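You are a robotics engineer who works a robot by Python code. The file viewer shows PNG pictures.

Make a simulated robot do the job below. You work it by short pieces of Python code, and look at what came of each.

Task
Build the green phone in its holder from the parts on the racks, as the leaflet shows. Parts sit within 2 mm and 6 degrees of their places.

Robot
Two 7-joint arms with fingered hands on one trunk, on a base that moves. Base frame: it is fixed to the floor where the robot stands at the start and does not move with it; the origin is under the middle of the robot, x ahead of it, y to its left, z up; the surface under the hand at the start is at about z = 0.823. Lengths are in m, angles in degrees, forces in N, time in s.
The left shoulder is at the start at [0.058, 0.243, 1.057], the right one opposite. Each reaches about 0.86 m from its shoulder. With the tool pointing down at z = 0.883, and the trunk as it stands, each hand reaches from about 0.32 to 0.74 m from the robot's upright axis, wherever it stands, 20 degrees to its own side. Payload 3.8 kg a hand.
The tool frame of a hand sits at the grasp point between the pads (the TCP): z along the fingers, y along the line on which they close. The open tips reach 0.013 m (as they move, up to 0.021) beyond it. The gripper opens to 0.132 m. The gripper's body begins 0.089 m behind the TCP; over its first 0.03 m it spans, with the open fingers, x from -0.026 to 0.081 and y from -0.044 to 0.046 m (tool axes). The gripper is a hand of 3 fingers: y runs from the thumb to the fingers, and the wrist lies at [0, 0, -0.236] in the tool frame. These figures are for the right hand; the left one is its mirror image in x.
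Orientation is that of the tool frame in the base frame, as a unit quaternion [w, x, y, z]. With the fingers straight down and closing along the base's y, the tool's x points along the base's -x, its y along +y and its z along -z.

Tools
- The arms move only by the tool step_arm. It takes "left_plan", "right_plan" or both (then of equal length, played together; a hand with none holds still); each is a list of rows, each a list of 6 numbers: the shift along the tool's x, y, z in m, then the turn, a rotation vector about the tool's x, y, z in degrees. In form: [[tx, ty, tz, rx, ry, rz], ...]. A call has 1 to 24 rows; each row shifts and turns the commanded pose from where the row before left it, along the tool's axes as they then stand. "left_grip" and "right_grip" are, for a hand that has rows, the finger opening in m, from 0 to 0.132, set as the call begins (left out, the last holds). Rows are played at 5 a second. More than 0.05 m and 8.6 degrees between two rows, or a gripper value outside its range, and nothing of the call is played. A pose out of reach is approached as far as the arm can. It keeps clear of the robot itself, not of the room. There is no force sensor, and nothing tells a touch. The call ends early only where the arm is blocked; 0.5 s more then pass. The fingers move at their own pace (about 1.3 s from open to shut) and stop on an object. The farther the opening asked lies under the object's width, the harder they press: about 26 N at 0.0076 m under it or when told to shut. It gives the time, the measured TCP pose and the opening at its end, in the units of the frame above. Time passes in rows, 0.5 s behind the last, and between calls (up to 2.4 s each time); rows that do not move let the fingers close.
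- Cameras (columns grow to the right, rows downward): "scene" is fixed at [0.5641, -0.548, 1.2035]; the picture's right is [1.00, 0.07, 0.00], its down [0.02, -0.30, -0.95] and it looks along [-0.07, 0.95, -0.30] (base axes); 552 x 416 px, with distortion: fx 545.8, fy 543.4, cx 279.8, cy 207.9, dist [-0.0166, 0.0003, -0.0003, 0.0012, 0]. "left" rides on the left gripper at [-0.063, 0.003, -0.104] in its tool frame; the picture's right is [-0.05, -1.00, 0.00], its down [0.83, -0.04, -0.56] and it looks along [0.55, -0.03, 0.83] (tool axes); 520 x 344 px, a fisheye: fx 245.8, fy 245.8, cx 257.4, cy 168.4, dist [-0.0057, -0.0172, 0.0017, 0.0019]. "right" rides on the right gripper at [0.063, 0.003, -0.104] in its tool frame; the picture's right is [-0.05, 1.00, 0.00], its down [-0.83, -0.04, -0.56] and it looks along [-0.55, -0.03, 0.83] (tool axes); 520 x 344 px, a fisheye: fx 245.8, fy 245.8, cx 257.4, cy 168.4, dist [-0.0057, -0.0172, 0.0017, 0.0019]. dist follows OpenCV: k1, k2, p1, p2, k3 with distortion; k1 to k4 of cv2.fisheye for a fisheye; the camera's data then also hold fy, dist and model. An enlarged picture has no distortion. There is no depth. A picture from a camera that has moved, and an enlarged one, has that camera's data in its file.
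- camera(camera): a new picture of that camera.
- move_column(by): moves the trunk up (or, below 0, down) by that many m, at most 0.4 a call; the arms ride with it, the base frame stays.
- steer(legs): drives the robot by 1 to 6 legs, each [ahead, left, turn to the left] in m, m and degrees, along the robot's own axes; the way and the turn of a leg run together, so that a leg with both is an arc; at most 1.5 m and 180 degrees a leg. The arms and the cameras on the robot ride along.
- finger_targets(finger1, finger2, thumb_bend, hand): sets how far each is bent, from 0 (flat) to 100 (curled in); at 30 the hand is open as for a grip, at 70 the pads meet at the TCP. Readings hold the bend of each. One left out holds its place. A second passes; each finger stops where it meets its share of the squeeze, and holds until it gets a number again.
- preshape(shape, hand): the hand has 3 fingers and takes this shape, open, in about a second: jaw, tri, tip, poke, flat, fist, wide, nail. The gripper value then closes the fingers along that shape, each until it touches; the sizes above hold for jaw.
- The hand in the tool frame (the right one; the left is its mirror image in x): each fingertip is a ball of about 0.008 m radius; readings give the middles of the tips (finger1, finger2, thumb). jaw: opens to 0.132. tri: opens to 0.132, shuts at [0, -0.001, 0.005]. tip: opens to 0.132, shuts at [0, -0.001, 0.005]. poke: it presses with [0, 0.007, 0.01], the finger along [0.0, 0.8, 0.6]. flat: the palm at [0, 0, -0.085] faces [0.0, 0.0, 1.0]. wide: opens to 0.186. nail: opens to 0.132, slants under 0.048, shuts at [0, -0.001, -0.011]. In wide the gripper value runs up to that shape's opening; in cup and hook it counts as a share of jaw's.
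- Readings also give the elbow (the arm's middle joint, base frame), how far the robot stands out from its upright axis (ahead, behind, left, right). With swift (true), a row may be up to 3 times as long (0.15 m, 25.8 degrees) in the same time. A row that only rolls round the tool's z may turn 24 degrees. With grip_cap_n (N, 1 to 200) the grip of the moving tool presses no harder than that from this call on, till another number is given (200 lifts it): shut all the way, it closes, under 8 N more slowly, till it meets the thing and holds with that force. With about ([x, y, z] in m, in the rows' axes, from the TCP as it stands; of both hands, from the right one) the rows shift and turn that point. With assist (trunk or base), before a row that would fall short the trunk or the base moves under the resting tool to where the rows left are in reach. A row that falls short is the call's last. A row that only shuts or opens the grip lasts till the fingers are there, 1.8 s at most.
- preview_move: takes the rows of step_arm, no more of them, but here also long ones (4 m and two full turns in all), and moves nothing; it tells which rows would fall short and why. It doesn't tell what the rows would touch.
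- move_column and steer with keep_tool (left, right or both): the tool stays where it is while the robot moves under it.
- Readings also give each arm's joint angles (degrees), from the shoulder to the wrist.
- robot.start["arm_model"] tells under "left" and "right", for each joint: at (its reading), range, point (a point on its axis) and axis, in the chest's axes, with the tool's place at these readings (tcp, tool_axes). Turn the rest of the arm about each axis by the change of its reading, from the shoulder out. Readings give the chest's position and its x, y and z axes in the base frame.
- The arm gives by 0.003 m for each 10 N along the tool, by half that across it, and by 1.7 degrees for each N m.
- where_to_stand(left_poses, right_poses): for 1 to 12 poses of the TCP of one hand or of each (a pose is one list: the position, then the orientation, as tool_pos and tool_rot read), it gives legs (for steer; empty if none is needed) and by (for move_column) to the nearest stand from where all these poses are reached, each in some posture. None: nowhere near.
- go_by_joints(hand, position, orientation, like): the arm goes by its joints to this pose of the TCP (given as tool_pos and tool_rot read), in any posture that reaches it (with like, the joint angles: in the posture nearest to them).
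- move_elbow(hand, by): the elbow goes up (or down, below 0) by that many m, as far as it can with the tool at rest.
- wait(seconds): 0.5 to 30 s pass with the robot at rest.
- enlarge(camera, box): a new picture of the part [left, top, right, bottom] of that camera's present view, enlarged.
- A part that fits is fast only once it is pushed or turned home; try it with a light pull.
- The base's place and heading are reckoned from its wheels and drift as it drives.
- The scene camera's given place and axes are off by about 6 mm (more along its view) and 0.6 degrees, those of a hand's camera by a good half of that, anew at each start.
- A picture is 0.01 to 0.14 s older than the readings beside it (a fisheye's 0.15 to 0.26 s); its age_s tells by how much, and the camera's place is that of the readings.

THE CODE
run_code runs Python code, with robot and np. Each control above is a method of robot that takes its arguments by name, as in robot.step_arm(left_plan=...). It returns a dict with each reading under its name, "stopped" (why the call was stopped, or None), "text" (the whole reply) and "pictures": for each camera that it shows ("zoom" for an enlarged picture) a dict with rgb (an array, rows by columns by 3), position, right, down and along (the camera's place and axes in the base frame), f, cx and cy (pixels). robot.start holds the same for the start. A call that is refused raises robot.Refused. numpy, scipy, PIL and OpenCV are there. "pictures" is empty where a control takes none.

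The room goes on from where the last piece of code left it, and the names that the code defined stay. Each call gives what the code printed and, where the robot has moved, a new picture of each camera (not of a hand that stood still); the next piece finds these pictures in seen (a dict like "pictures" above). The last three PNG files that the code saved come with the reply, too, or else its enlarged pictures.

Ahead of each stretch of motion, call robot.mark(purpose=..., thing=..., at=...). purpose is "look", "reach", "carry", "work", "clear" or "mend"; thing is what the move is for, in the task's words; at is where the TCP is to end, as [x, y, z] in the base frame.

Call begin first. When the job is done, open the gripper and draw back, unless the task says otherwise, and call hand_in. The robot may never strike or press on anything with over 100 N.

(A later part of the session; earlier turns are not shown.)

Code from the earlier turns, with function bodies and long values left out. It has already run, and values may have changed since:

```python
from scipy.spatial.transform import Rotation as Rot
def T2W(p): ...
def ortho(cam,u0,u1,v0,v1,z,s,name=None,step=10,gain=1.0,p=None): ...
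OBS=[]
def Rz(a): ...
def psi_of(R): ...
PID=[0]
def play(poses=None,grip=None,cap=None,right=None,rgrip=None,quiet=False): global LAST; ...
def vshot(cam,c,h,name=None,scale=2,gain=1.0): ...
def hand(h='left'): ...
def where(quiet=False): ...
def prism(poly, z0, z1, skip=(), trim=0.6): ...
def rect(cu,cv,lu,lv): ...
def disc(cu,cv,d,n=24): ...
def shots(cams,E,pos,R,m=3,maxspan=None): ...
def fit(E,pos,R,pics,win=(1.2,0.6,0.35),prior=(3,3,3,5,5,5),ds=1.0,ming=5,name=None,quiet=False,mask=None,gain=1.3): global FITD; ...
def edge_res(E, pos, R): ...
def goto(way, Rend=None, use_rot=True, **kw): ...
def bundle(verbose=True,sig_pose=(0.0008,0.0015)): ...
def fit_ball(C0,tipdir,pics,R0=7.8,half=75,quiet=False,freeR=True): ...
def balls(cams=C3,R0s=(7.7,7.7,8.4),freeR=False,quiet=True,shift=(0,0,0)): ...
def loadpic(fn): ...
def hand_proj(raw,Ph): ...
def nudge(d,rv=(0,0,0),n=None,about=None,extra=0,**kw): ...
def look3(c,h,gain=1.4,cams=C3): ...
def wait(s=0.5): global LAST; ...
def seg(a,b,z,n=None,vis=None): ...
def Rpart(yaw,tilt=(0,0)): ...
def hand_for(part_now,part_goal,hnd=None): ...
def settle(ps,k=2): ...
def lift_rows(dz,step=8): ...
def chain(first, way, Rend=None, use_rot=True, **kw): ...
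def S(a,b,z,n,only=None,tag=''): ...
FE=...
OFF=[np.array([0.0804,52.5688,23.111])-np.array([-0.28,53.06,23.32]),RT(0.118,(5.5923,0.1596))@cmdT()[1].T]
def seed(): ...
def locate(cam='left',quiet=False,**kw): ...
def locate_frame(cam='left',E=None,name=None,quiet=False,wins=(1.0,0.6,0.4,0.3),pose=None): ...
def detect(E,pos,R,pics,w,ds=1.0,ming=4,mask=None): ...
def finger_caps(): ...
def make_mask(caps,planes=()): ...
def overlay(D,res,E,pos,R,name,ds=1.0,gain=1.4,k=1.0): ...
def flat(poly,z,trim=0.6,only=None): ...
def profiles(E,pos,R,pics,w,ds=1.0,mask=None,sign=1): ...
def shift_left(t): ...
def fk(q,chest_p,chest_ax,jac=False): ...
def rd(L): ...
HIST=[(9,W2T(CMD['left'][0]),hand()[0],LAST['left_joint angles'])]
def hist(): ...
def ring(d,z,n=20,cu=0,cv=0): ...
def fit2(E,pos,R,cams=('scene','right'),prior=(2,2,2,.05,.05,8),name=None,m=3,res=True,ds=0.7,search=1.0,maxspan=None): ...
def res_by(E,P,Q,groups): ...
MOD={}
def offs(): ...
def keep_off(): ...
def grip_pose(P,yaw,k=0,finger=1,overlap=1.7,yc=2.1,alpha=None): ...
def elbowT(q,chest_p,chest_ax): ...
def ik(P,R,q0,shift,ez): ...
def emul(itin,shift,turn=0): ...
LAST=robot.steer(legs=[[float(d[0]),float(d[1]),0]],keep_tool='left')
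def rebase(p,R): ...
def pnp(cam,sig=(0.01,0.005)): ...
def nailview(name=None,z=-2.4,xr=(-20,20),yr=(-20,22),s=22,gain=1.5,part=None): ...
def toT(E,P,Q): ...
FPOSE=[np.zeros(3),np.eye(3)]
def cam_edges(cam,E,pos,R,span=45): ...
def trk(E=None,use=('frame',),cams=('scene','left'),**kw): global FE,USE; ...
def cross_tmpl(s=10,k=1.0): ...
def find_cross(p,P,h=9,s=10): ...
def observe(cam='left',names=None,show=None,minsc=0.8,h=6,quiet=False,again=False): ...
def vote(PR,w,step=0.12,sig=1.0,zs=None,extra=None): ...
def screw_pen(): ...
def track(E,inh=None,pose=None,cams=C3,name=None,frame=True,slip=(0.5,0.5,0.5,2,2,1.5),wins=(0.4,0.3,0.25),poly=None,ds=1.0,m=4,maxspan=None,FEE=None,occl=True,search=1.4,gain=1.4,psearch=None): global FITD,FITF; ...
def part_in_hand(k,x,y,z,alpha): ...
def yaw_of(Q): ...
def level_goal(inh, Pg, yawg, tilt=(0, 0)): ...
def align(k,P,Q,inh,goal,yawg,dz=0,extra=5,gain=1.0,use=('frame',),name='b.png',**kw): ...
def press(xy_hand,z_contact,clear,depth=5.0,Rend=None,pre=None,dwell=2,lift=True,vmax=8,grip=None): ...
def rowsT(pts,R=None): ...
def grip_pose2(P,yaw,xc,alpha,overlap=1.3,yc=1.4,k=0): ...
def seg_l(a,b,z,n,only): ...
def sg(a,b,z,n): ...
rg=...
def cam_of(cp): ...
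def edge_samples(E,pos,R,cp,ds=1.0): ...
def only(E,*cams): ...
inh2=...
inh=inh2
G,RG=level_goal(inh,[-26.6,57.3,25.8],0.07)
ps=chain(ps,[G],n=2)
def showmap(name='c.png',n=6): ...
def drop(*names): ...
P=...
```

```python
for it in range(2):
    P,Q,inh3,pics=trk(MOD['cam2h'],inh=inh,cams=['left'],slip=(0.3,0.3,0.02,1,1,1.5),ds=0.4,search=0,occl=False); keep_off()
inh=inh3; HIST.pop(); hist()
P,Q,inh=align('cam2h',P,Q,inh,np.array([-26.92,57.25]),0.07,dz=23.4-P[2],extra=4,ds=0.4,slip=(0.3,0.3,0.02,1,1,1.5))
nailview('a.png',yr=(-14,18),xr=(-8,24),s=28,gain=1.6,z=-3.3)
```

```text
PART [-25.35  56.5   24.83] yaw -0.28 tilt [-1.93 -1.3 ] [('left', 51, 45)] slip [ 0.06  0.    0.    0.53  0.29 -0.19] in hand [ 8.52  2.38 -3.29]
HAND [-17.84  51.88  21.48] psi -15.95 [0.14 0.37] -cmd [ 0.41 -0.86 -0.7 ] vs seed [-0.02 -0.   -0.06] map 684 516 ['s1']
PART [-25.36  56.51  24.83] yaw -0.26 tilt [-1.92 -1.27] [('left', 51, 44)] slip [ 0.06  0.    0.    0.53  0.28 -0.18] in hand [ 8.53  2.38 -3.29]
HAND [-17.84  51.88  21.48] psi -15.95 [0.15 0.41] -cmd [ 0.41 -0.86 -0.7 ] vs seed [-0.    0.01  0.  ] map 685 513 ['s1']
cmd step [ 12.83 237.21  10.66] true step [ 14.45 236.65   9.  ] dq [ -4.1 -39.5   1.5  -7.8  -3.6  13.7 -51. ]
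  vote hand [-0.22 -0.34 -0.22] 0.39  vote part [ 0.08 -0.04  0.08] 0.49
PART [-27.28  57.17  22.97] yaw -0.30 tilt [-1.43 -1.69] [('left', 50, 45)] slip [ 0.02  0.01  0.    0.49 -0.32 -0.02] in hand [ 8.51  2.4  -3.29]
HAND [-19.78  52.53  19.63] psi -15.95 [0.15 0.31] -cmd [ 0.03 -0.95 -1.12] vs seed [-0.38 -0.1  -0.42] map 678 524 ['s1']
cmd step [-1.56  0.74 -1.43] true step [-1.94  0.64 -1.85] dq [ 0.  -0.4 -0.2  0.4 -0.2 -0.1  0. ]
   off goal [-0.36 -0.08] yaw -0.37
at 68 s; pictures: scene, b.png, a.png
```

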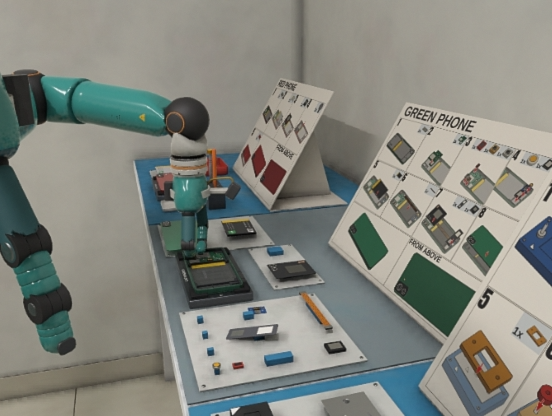

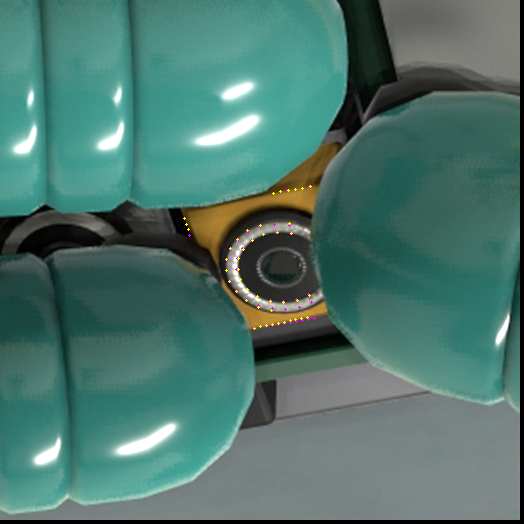

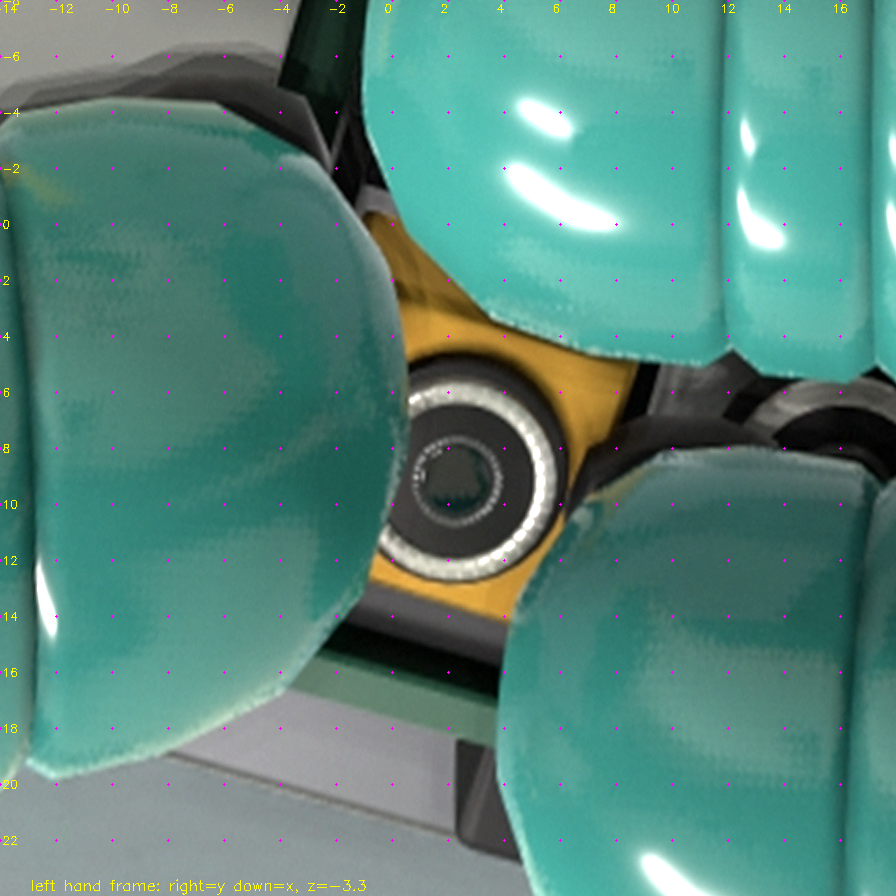

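```python
P,Q,inh=align('cam2h',P,Q,inh,np.array([-27.1,57.4]),-0.2,dz=-0.35,extra=3,ds=0.4,slip=(0.3,0.3,0.02,1,1,1.5))
```

```text
vote hand [ 0.02 -0.1  -0.1 ] 0.41  vote part [-0.04 -0.4   0.32] 0.56
PART [-27.37  56.88  22.88] yaw 0.73 tilt [-0.16 -1.59] [('left', 51, 37)] slip [-0.21 -0.29  0.    1.27  0.14  1.08] in hand [ 8.63  2.06 -3.29]
HAND [-19.66  52.53  19.54] psi -15.96 [0.12 0.28] -cmd [-0.03 -1.18 -0.86] vs seed [-0.06 -0.23  0.26] map 664 513 ['s1']
cmd step [ 0.18  0.23 -0.35] true step [ 0.12  0.01 -0.09] dq [ 0.   0.  -0.1  0.  -0.1 -0.1  0. ]
   off goal [-0.27 -0.52] yaw 0.93
at 69 s; pictures: scene, b.png
```

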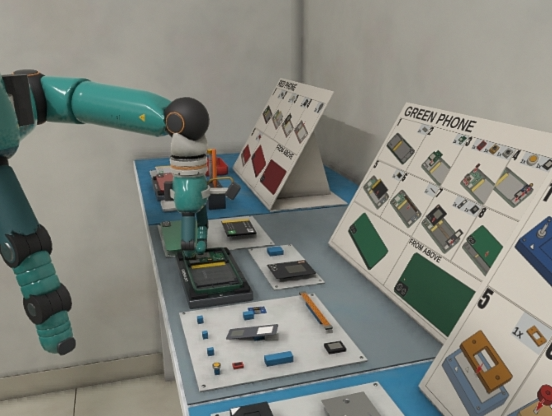

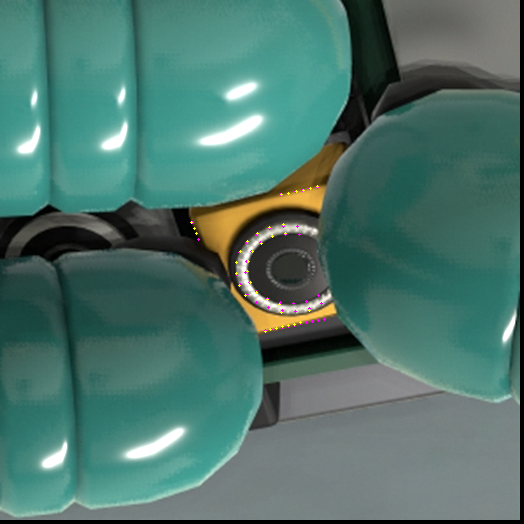

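```python
for it in range(2):
    P,Q,inh,pics=trk(MOD['cam2h'],inh=inh,cams=['left'],slip=(0.3,0.3,0.02,1,1,1.5),ds=0.4,search=0,occl=False,name='b.png')
nailview('a.png',yr=(-14,18),xr=(-8,24),s=28,gain=1.6,z=-3.3)
print(LAST['left_fingertips'],LAST['left_width'])
vshot('right',P,(14,14,8),'c.png',gain=1.6)
```

```text
PART [-27.36  56.88  22.9 ] yaw 0.76 tilt [ 0.62 -1.76] [('left', 50, 40)] slip [ 0.   -0.    0.    0.77 -0.15  0.05] in hand [ 8.62  2.06 -3.29]
HAND [-19.65  52.53  19.57] psi -15.96 [0.13 0.26] -cmd [-0.02 -1.18 -0.83] vs seed [0.   0.   0.02] map 664 515 ['s1']
PART [-27.35  56.89  22.89] yaw 0.48 tilt [ 1.25 -1.83] [('left', 50, 40)] slip [ 0.01  0.    0.    0.65 -0.07 -0.27] in hand [ 8.62  2.07 -3.29]
HAND [-19.65  52.53  19.56] psi -15.96 [0.12 0.26] -cmd [-0.02 -1.18 -0.84] vs seed [0.01 0.   0.02] map 664 514 ['s1']
[[-0.0122, 0.0065, -0.0121], [0.0119, 0.0108, -0.0104], [-0.0009, -0.0105, -0.0103]] 0.0008
at 69 s; pictures: b.png, a.png, c.png
```

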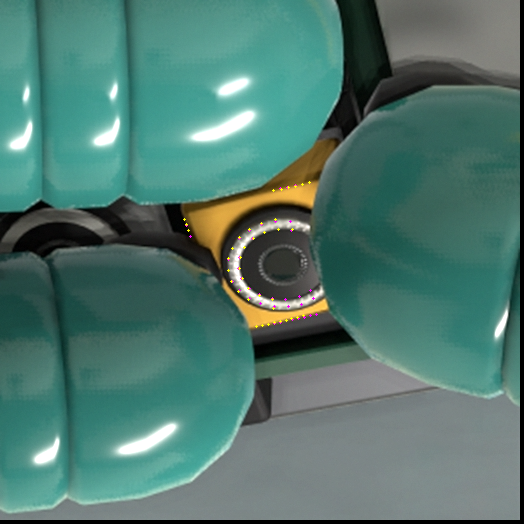

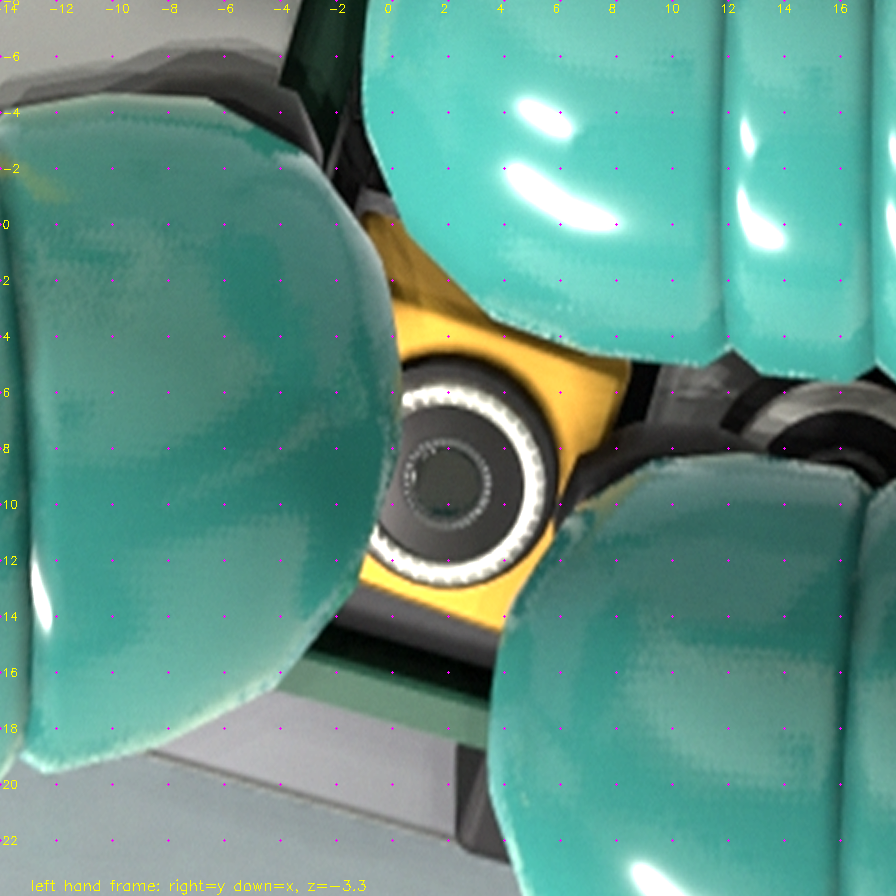

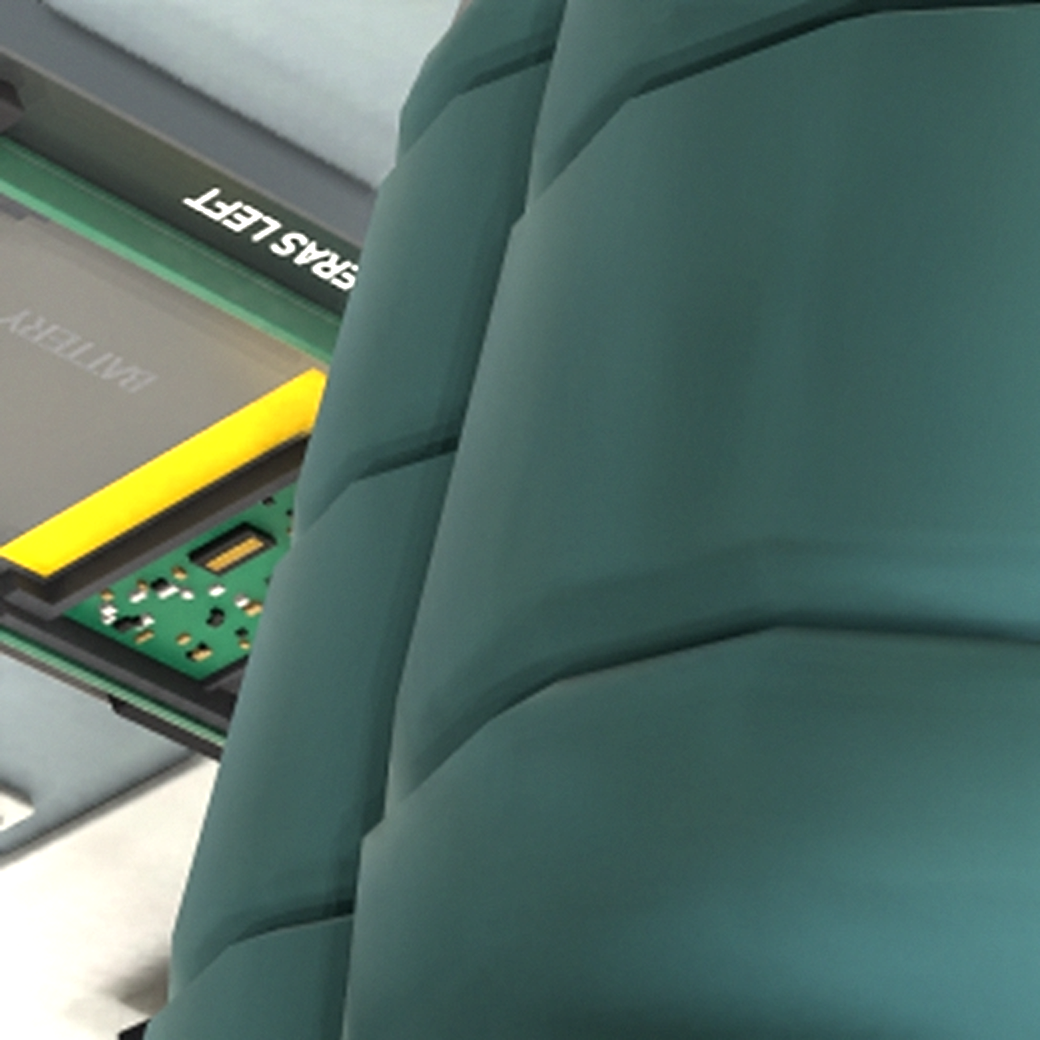

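```python
nudge([0.1,0.25,0.3],n=1,extra=3,quiet=True)
P,Q,inh,pics=trk(MOD['cam2h'],inh=inh,cams=['left'],slip=(0.3,0.3,0.02,1,1,1.5),ds=0.4,search=0.6,psearch=0.4,occl=False,name='b.png'); keep_off(); hist()
```

```text
vote hand [ 0.   -0.24 -0.12] 0.44  vote part [-0.04 -0.04 -0.04] 0.53
PART [-27.3   56.78  23.12] yaw 0.39 tilt [ 2.11 -2.18] [('left', 49, 42)] slip [ 0.04 -0.06  0.    0.83 -0.37 -0.03] in hand [ 8.57  2.02 -3.29]
HAND [-19.64  52.48  19.78] psi -15.99 [0.15 0.29] -cmd [-0.11 -1.48 -0.91] vs seed [-0.08 -0.3  -0.06] map 674 515 ['s1']
cmd step [0.1  0.25 0.3 ] true step [ 0.02 -0.05  0.24] dq [0.  0.  0.  0.  0.1 0.  0. ]
at 70 s; pictures: scene, b.png
```

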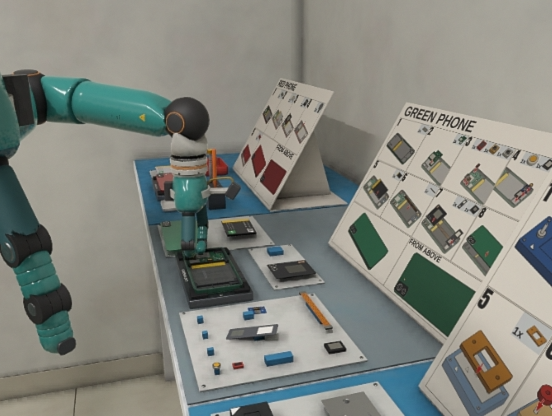

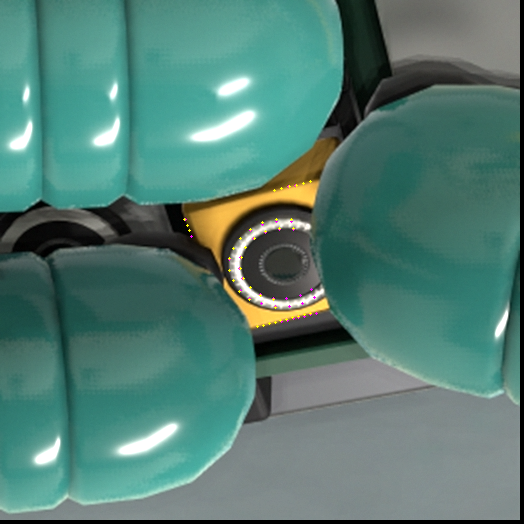

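```python
nudge([0.1,0.6,-0.1],n=1,extra=3,quiet=True)
P,Q,inh,pics=trk(MOD['cam2h'],inh=inh,cams=['left'],slip=(0.3,0.3,0.02,1,1,1.5),ds=0.4,search=0.6,psearch=0.4,occl=False,name='b.png'); keep_off(); hist()
```

```text
vote hand [0.24 0.24 0.24] 0.44  vote part [-0.16 -0.4   0.08] 0.48
PART [-27.15  57.33  23.08] yaw 2.91 tilt [ 3.4 -2.5] [('left', 47, 37)] slip [-0.12 -0.38  0.    1.19 -0.42  2.55] in hand [ 8.57  1.62 -3.29]
HAND [-19.36  53.42  19.75] psi -15.97 [0.14 0.26] -cmd [ 0.07 -1.15 -0.85] vs seed [0.18 0.34 0.06] map 678 513 ['s1']
cmd step [ 0.1  0.6 -0.1] true step [ 0.28  0.94 -0.04] dq [ 0.  -0.1  0.  -0.2 -0.1  0.1 -0.2]
at 71 s; pictures: scene, b.png
```

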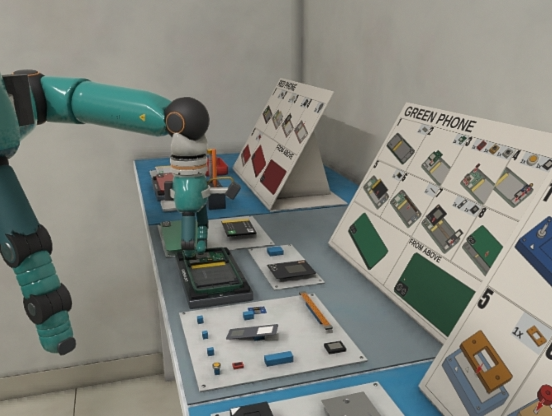

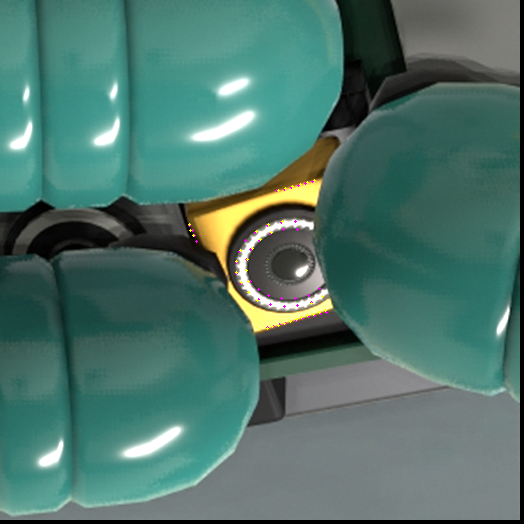

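```python
nailview('a.png',yr=(-14,28),xr=(-8,24),s=28,gain=1.6,z=-3.3)
p,im=ortho('left',-42,-16,50,84,21.3,28,'b.png',step=2,gain=1.8)
vshot('scene',P,(14,14,8),'c.png',gain=1.4)
print(LAST['left_fingertips'],LAST['left_width'],LAST['left_bend'])
```

```text
[[-0.0122, 0.0065, -0.0121], [0.0121, 0.0093, -0.0108], [-0.0009, -0.0105, -0.0103]] 0.0006 [76.0, 74.0, 87.0]
at 71 s; pictures: a.png, b.png, c.png
```

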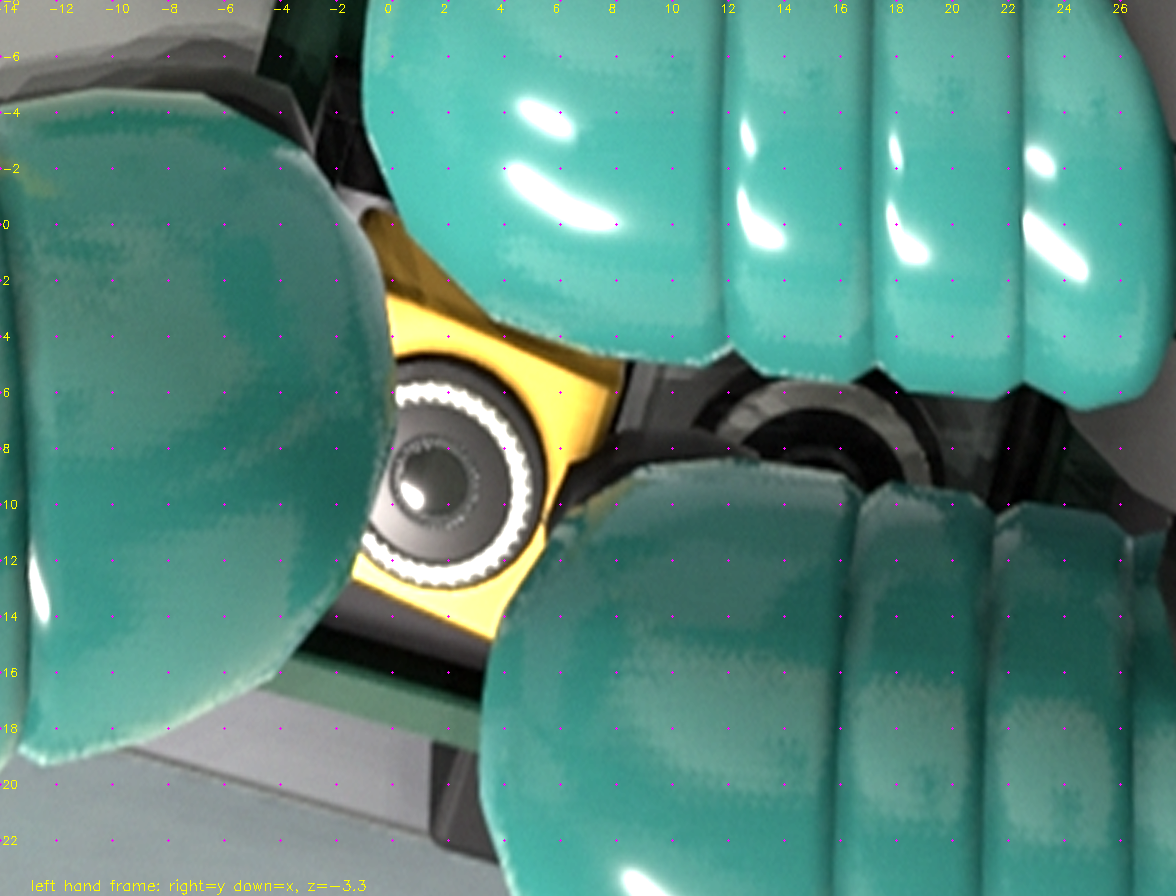

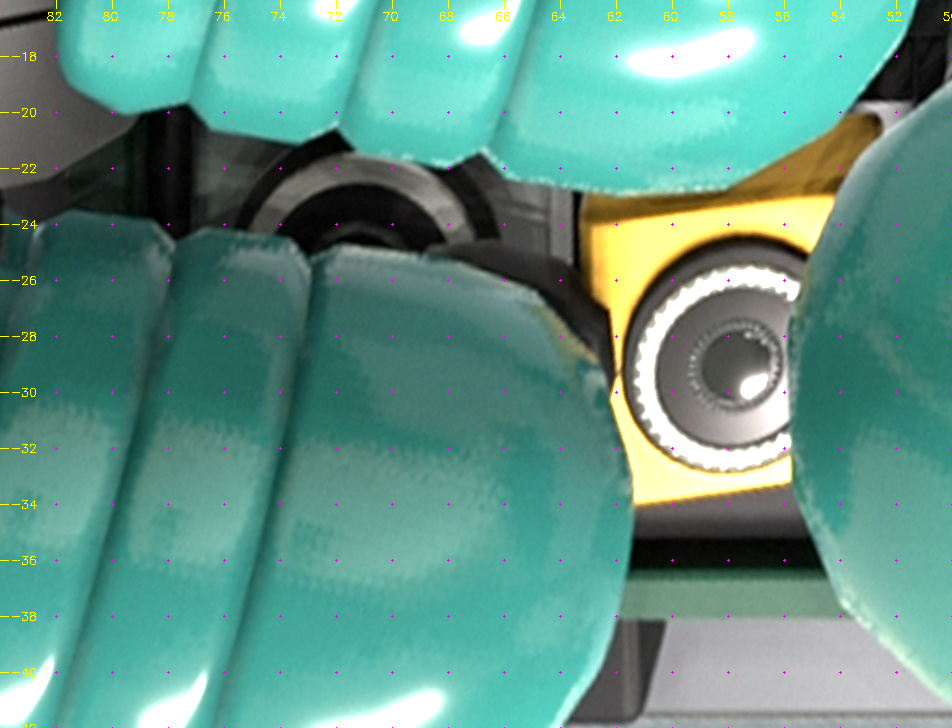

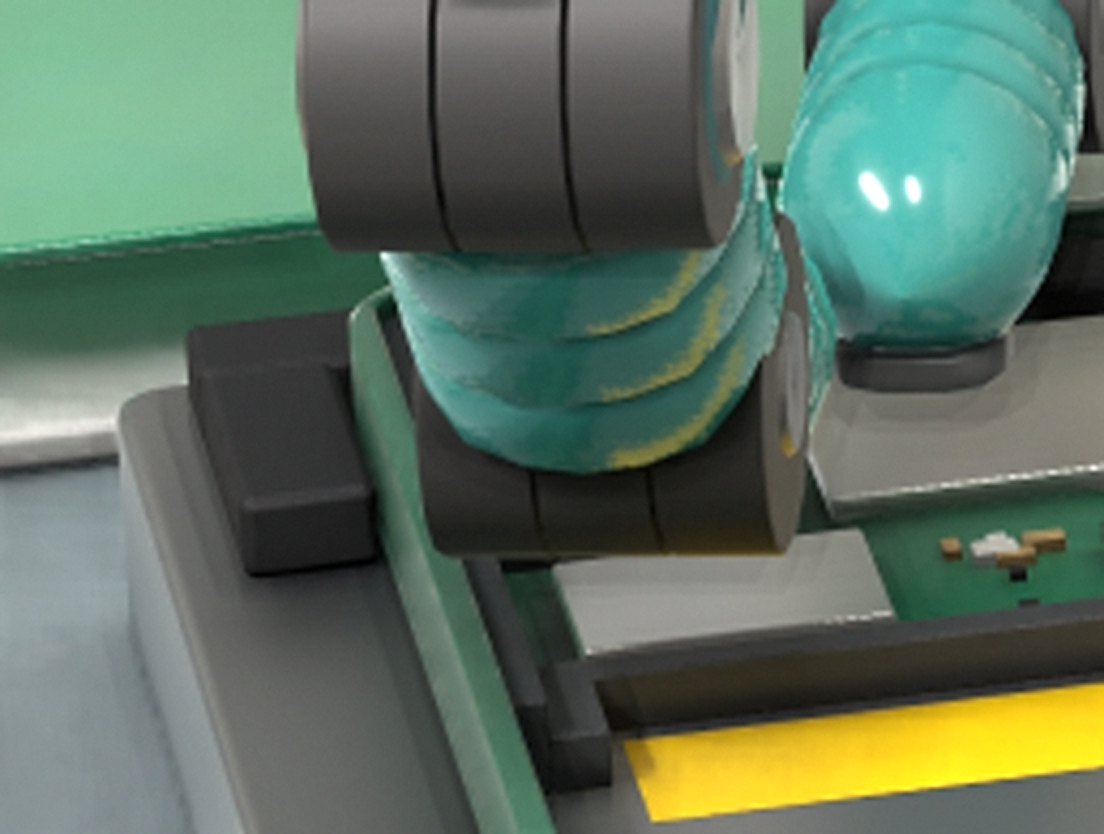

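```python
E2=[sg((-5.2,-2.0),(-5.2,3.0),0,(-1,0)),sg((5.1,-3.3),(5.1,4.0),-0.05,(1,0)),sg((4.6,5.15),(0.8,5.15),0,(0,1))]
MOD['cam2i']=E2+rg
for it in range(3):
    P,Q,inh,pics=trk(MOD['cam2i'],inh=inh,cams=['left'],slip=(0.3,0.3,0.02,4,4,5),ds=0.3,search=0,occl=False,name='b.png')
edge_res(E2,P,Q) if False else None
```

```text
PART [-27.19  57.47  23.09] yaw 1.00 tilt [ 9.54 -3.32] [('left', 74, 65)] slip [-0.02  0.14  0.    6.23 -0.61 -1.58] in hand [ 8.63  1.75 -3.29]
HAND [-19.39  53.43  19.76] psi -15.96 [0.15 0.27] -cmd [ 0.04 -1.14 -0.84] vs seed [-0.02  0.01  0.01] map 675 512 ['s1']
PART [-27.21  57.66  23.09] yaw 0.94 tilt [10.31 -3.35] [('left', 75, 59)] slip [-0.02  0.18  0.    0.78 -0.02 -0.01] in hand [ 8.7   1.92 -3.29]
HAND [-19.39  53.43  19.76] psi -15.96 [0.15 0.26] -cmd [ 0.04 -1.14 -0.84] vs seed [-0.02  0.01  0.01] map 674 512 ['s1']
PART [-27.22  57.78  23.09] yaw -0.66 tilt [12.16 -3.41] [('left', 76, 60)] slip [-0.02  0.13  0.    1.94  0.25 -1.48] in hand [ 8.75  2.03 -3.29]
HAND [-19.39  53.43  19.76] psi -15.96 [0.15 0.26] -cmd [ 0.05 -1.14 -0.84] vs seed [-0.02  0.01  0.01] map 671 511 ['s1']
at 71 s; pictures: b.png
```

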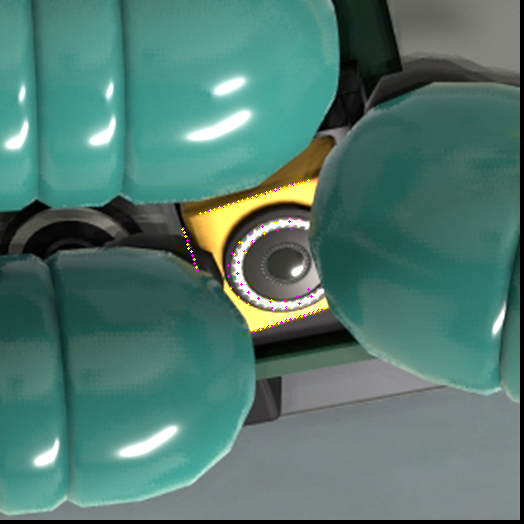

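```python
nudge([0,-0.4,1.3],n=1,extra=3,quiet=True)
for it in range(2):
    P,Q,inh,pics=trk(MOD['cam2i'],inh=inh,cams=['left'],slip=(0.4,0.4,0.02,5,4,4),ds=0.3,search=0.8 if it==0 else 0,psearch=0.5,occl=False,name='b.png'); keep_off()
hist()
nailview('a.png',yr=(-14,28),xr=(-8,24),s=28,gain=1.6,z=-3.3)
```

```text
vote hand [0.16 0.04 0.04] 0.41  vote part [ 0.34 -0.02 -0.14] 0.34
PART [-26.78  57.79  24.18] yaw -3.19 tilt [ 6.65 -2.59] [('left', 76, 66)] slip [ 0.41  0.05 -0.   -5.38  1.22 -2.78] in hand [ 8.37  2.19 -3.29]
HAND [-19.36  53.39  20.84] psi -15.97 [0.16 0.29] -cmd [ 0.08 -0.78 -1.06] vs seed [ 0.01  0.37 -0.21] map 688 526 ['s1']
PART [-26.79  57.77  24.16] yaw -2.73 tilt [ 6.19 -2.45] [('left', 77, 63)] slip [-0.   -0.02  0.   -0.48  0.07  0.44] in hand [ 8.37  2.17 -3.29]
HAND [-19.37  53.39  20.82] psi -15.96 [0.16 0.3 ] -cmd [ 0.07 -0.77 -1.08] vs seed [-0.01  0.01 -0.02] map 694 530 ['s1']
cmd step [ 0.  -0.4  1.3] true step [-0.   -0.03  1.07] dq [0.1 0.  0.2 0.  0.1 0.2 0. ]
at 72 s; pictures: scene, b.png, a.png
```

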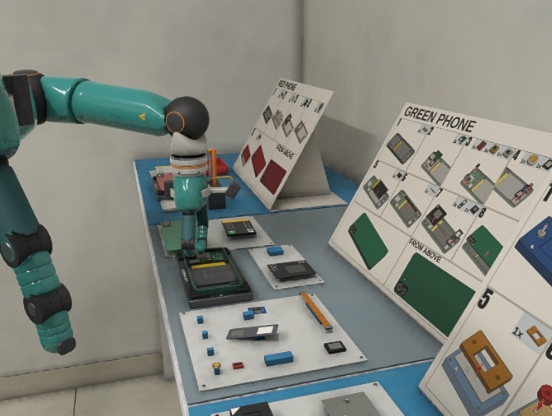

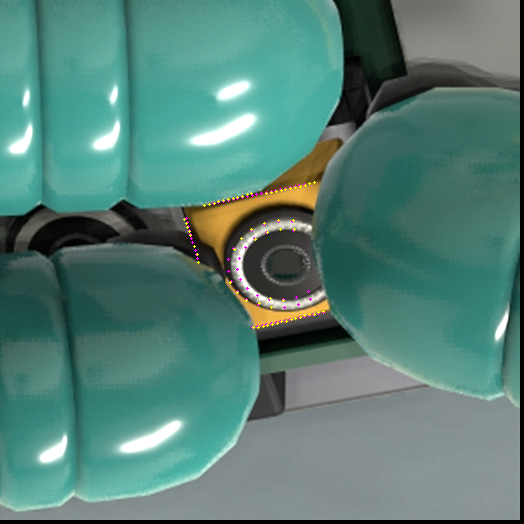

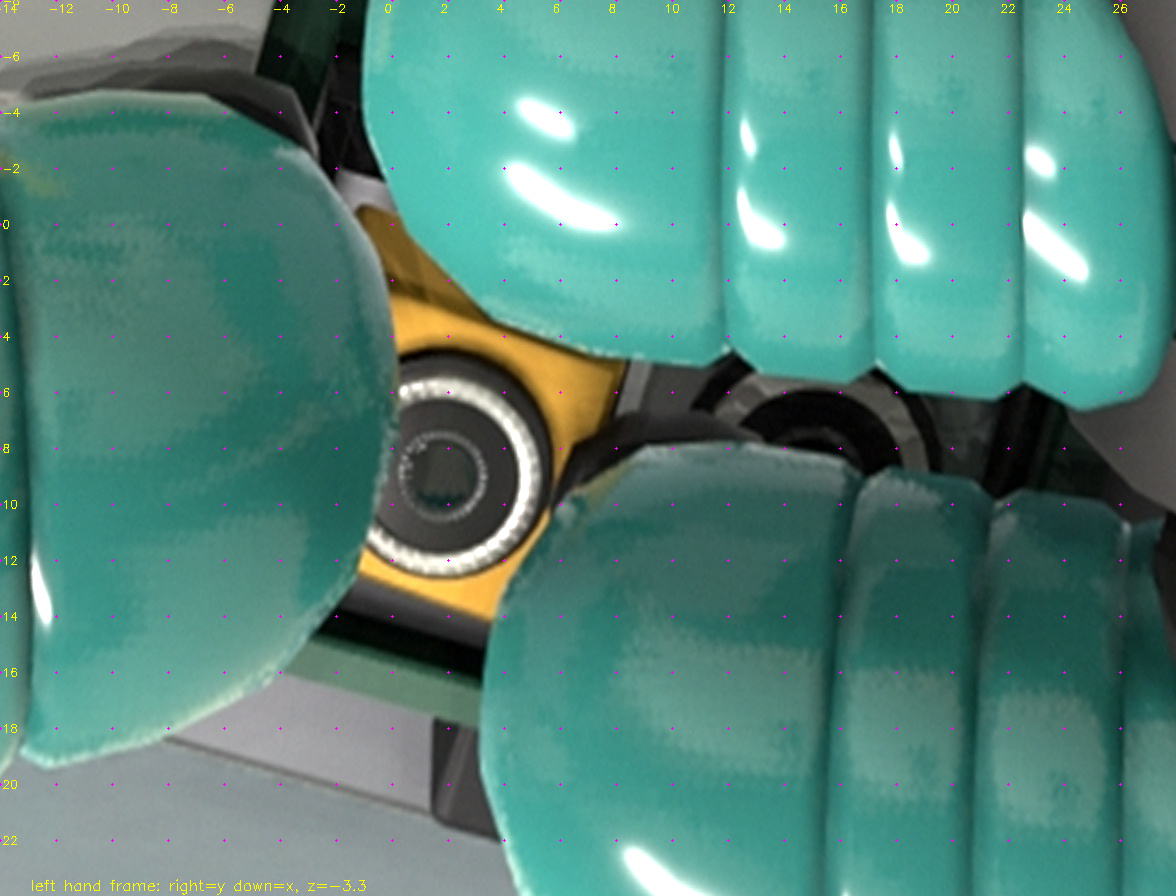

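```python
inh=(np.array([8.35,1.9,-3.29]),inh3[1])
for it in range(2):
    P,Q,inh,pics=trk(MOD['cam2h'],inh=inh,cams=['left'],slip=(0.4,0.4,0.02,1,1,1.5),ds=0.3,search=0,occl=False,name='b.png')
p,im=ortho('left',-40,-16,48,72,P[2],36,'a.png',step=2,gain=1.8)
```

```text
PART [-26.86  57.5   24.14] yaw 2.26 tilt [-0.6  -2.53] [('left', 57, 49)] slip [-0.01 -0.01  0.    1.23 -1.1   2.57] in hand [ 8.35  1.89 -3.29]
HAND [-19.37  53.4   20.8 ] psi -15.96 [0.16 0.31] -cmd [ 0.06 -0.76 -1.1 ] vs seed [-0.    0.01 -0.02] map 692 525 ['s1']
PART [-26.85  57.49  24.15] yaw 2.54 tilt [ 0.03 -2.89] [('left', 57, 49)] slip [ 0.01 -0.01  0.    0.61 -0.36  0.31] in hand [ 8.34  1.88 -3.29]
HAND [-19.37  53.4   20.81] psi -15.96 [0.16 0.31] -cmd [ 0.06 -0.77 -1.09] vs seed [-0.    0.01 -0.01] map 688 521 ['s1']
at 72 s; pictures: b.png, a.png
```

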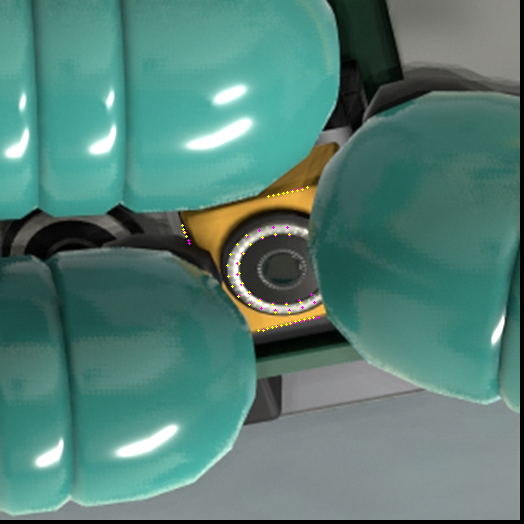

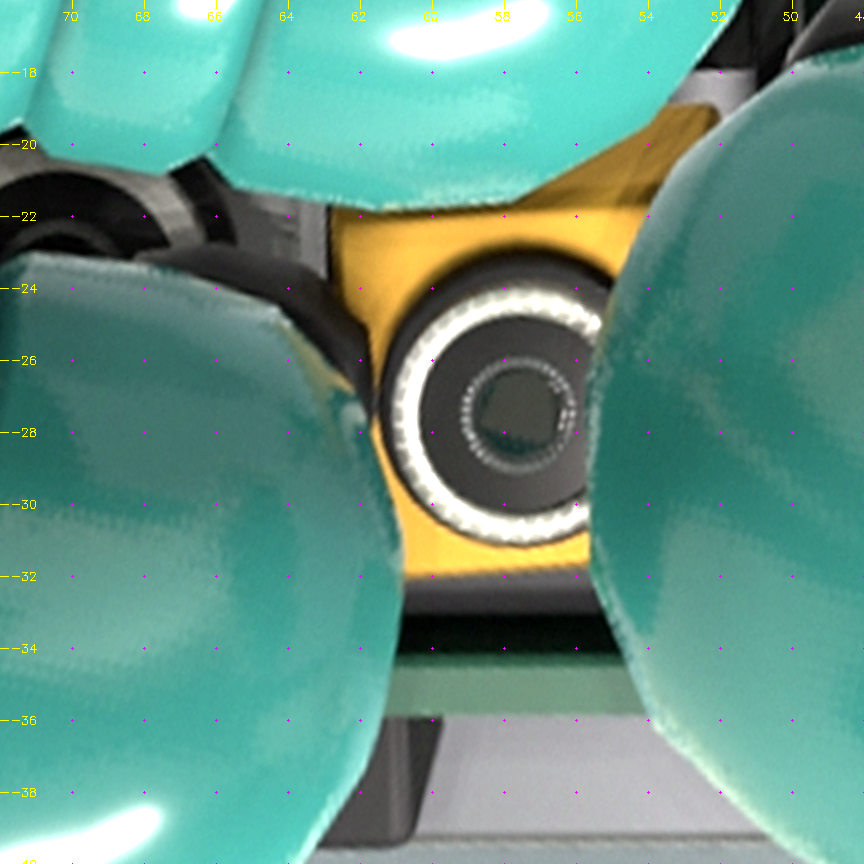

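```python
P,Q,inh=align('cam2h',P,Q,inh,np.array([-27.05,57.3]),0.0,dz=-0.6,extra=3,ds=0.3,slip=(0.3,0.3,0.02,1,1,1.5))
p,im=ortho('left',-40,-16,48,72,P[2],36,'a.png',step=2,gain=1.8)
```

```text
vote hand [ 0.02 -0.46 -0.22] 0.28  vote part [-0.16 -0.04 -0.28] 0.48
PART [-27.08  57.05  23.24] yaw -1.41 tilt [ 0.26 -2.55] [('left', 56, 46)] slip [ 0.   -0.02  0.    0.42  0.35 -1.26] in hand [ 8.33  1.86 -3.29]
HAND [-19.8   52.63  19.89] psi -18.64 [0.17 0.3 ] -cmd [ 0.02 -1.01 -1.41] vs seed [-0.05 -0.24 -0.32] map 673 524 ['s1']
cmd step [-0.38 -0.52 -0.6 ] true step [-0.43 -0.76 -0.92] dq [ 0.2  0.  -0.3  0.1 -0.1 -0.1 -2.6]
   off goal [-0.03 -0.25] yaw -1.41
at 73 s; pictures: scene, b.png, a.png
```

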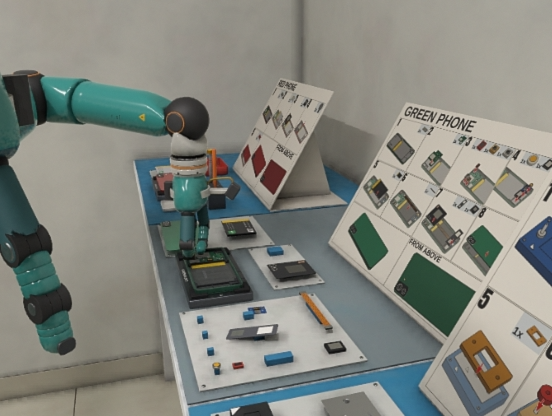

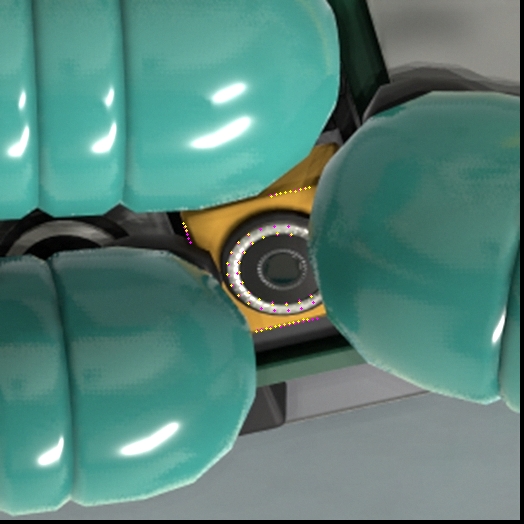

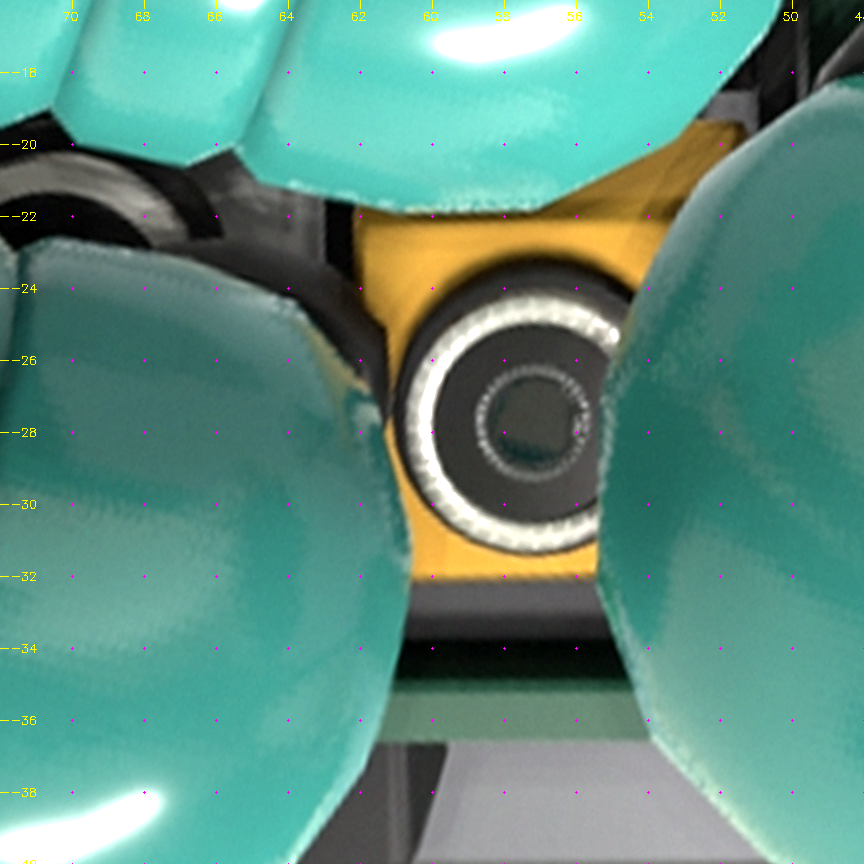

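```python
robot.mark(purpose='clear',thing='gold camera',at=T2W(hand()[0]).tolist())
nudge([0,0,0],n=1,extra=3,grip=8,cap=200)
trk(search=0.6); keep_off()
p,im=ortho('left',-40,-16,48,72,20.4,36,'a.png',step=2,gain=1.8)
```

```text
left t 74.2 meas [-22.52  52.26  20.49] psi -18.51 tilt [-0.07  0.15] | cmd [-19.82  53.65  21.3 ] psi -18.30 | w 0.0077 stopped None
   tips [[-11.5, 11.0, -10.6], [11.9, 12.1, -11.6], [-0.2, -12.3, -12.9]] bend [73.0, 73.0, 58.0] q [-46.3, 83.9, 69.5, 123.2, -83.6, 84.2, -69.5]
  vote hand [0.12 0.24 0.12] 0.51
HAND [-19.74  52.96  19.98] psi -18.60 [0.14 0.4 ] -cmd [ 0.08 -0.69 -1.32] vs seed [0.06 0.32 0.09] map 659 499 ['s1']
at 74 s; pictures: scene, left, a.png
```

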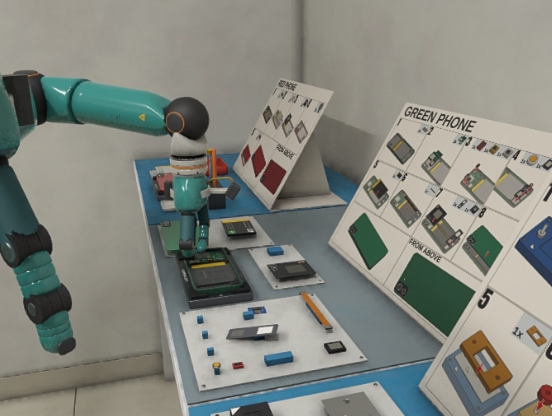

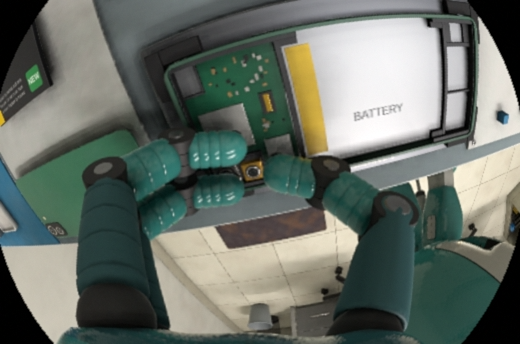

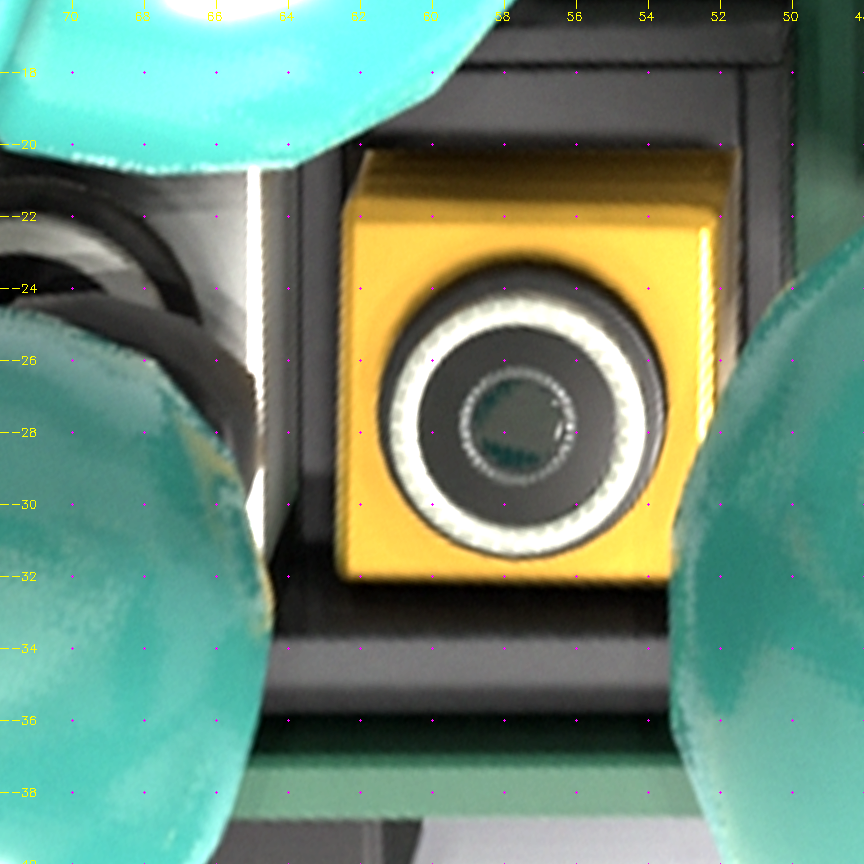

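```python
def press_rows(target,nail,ztop,zclear,depth=3.3,zb=None,R=None,up=8):
    # nail: (x,y) in hand frame; zb: nail bottom in hand frame
    p,R0=hand(); R=R0 if R is None else R
    g=np.array([target[0],target[1],0])-R@np.array([nail[0],nail[1],0]); zc=ztop+zb
    L=np.linalg.norm(g[:2]-p[:2]); n=max(1,int(np.ceil(L/5)))
    pts=[[p[0],p[1],zclear]] if zclear>p[2]+0.3 else []
    pts+=[[*(p[:2]+(g[:2]-p[:2])*(i+1)/n),zclear] for i in range(n)]
    m=int(np.ceil((zclear-(zc-depth))/1.6)); pts+=[[g[0],g[1],zclear+(zc-depth-zclear)*(i+1)/m] for i in range(m)]
    pts+=[pts[-1]]*2
    if up: pts+=[[g[0],g[1],zc],[g[0],g[1],zc+up]]
    return rowsT(pts,R),g
ps,g=press_rows((-27.1,57.4),(12,11.0),21.3,21.3,zb=-1.6)
robot.mark(purpose='work',thing='gold camera',at=T2W([g[0],g[1],18]).tolist())
print(g,len(ps)); play(ps,quiet=True)
vshot('scene',(-25,62,19),(16,16,6),'a.png',gain=1.4)
vshot('left',(-25,62,20),(14,18,3),'b.png',gain=1.4)
```

```text
[-19.2356  43.1472  -0.0894] 11
at 77 s; pictures: scene, left, a.png, b.png
```

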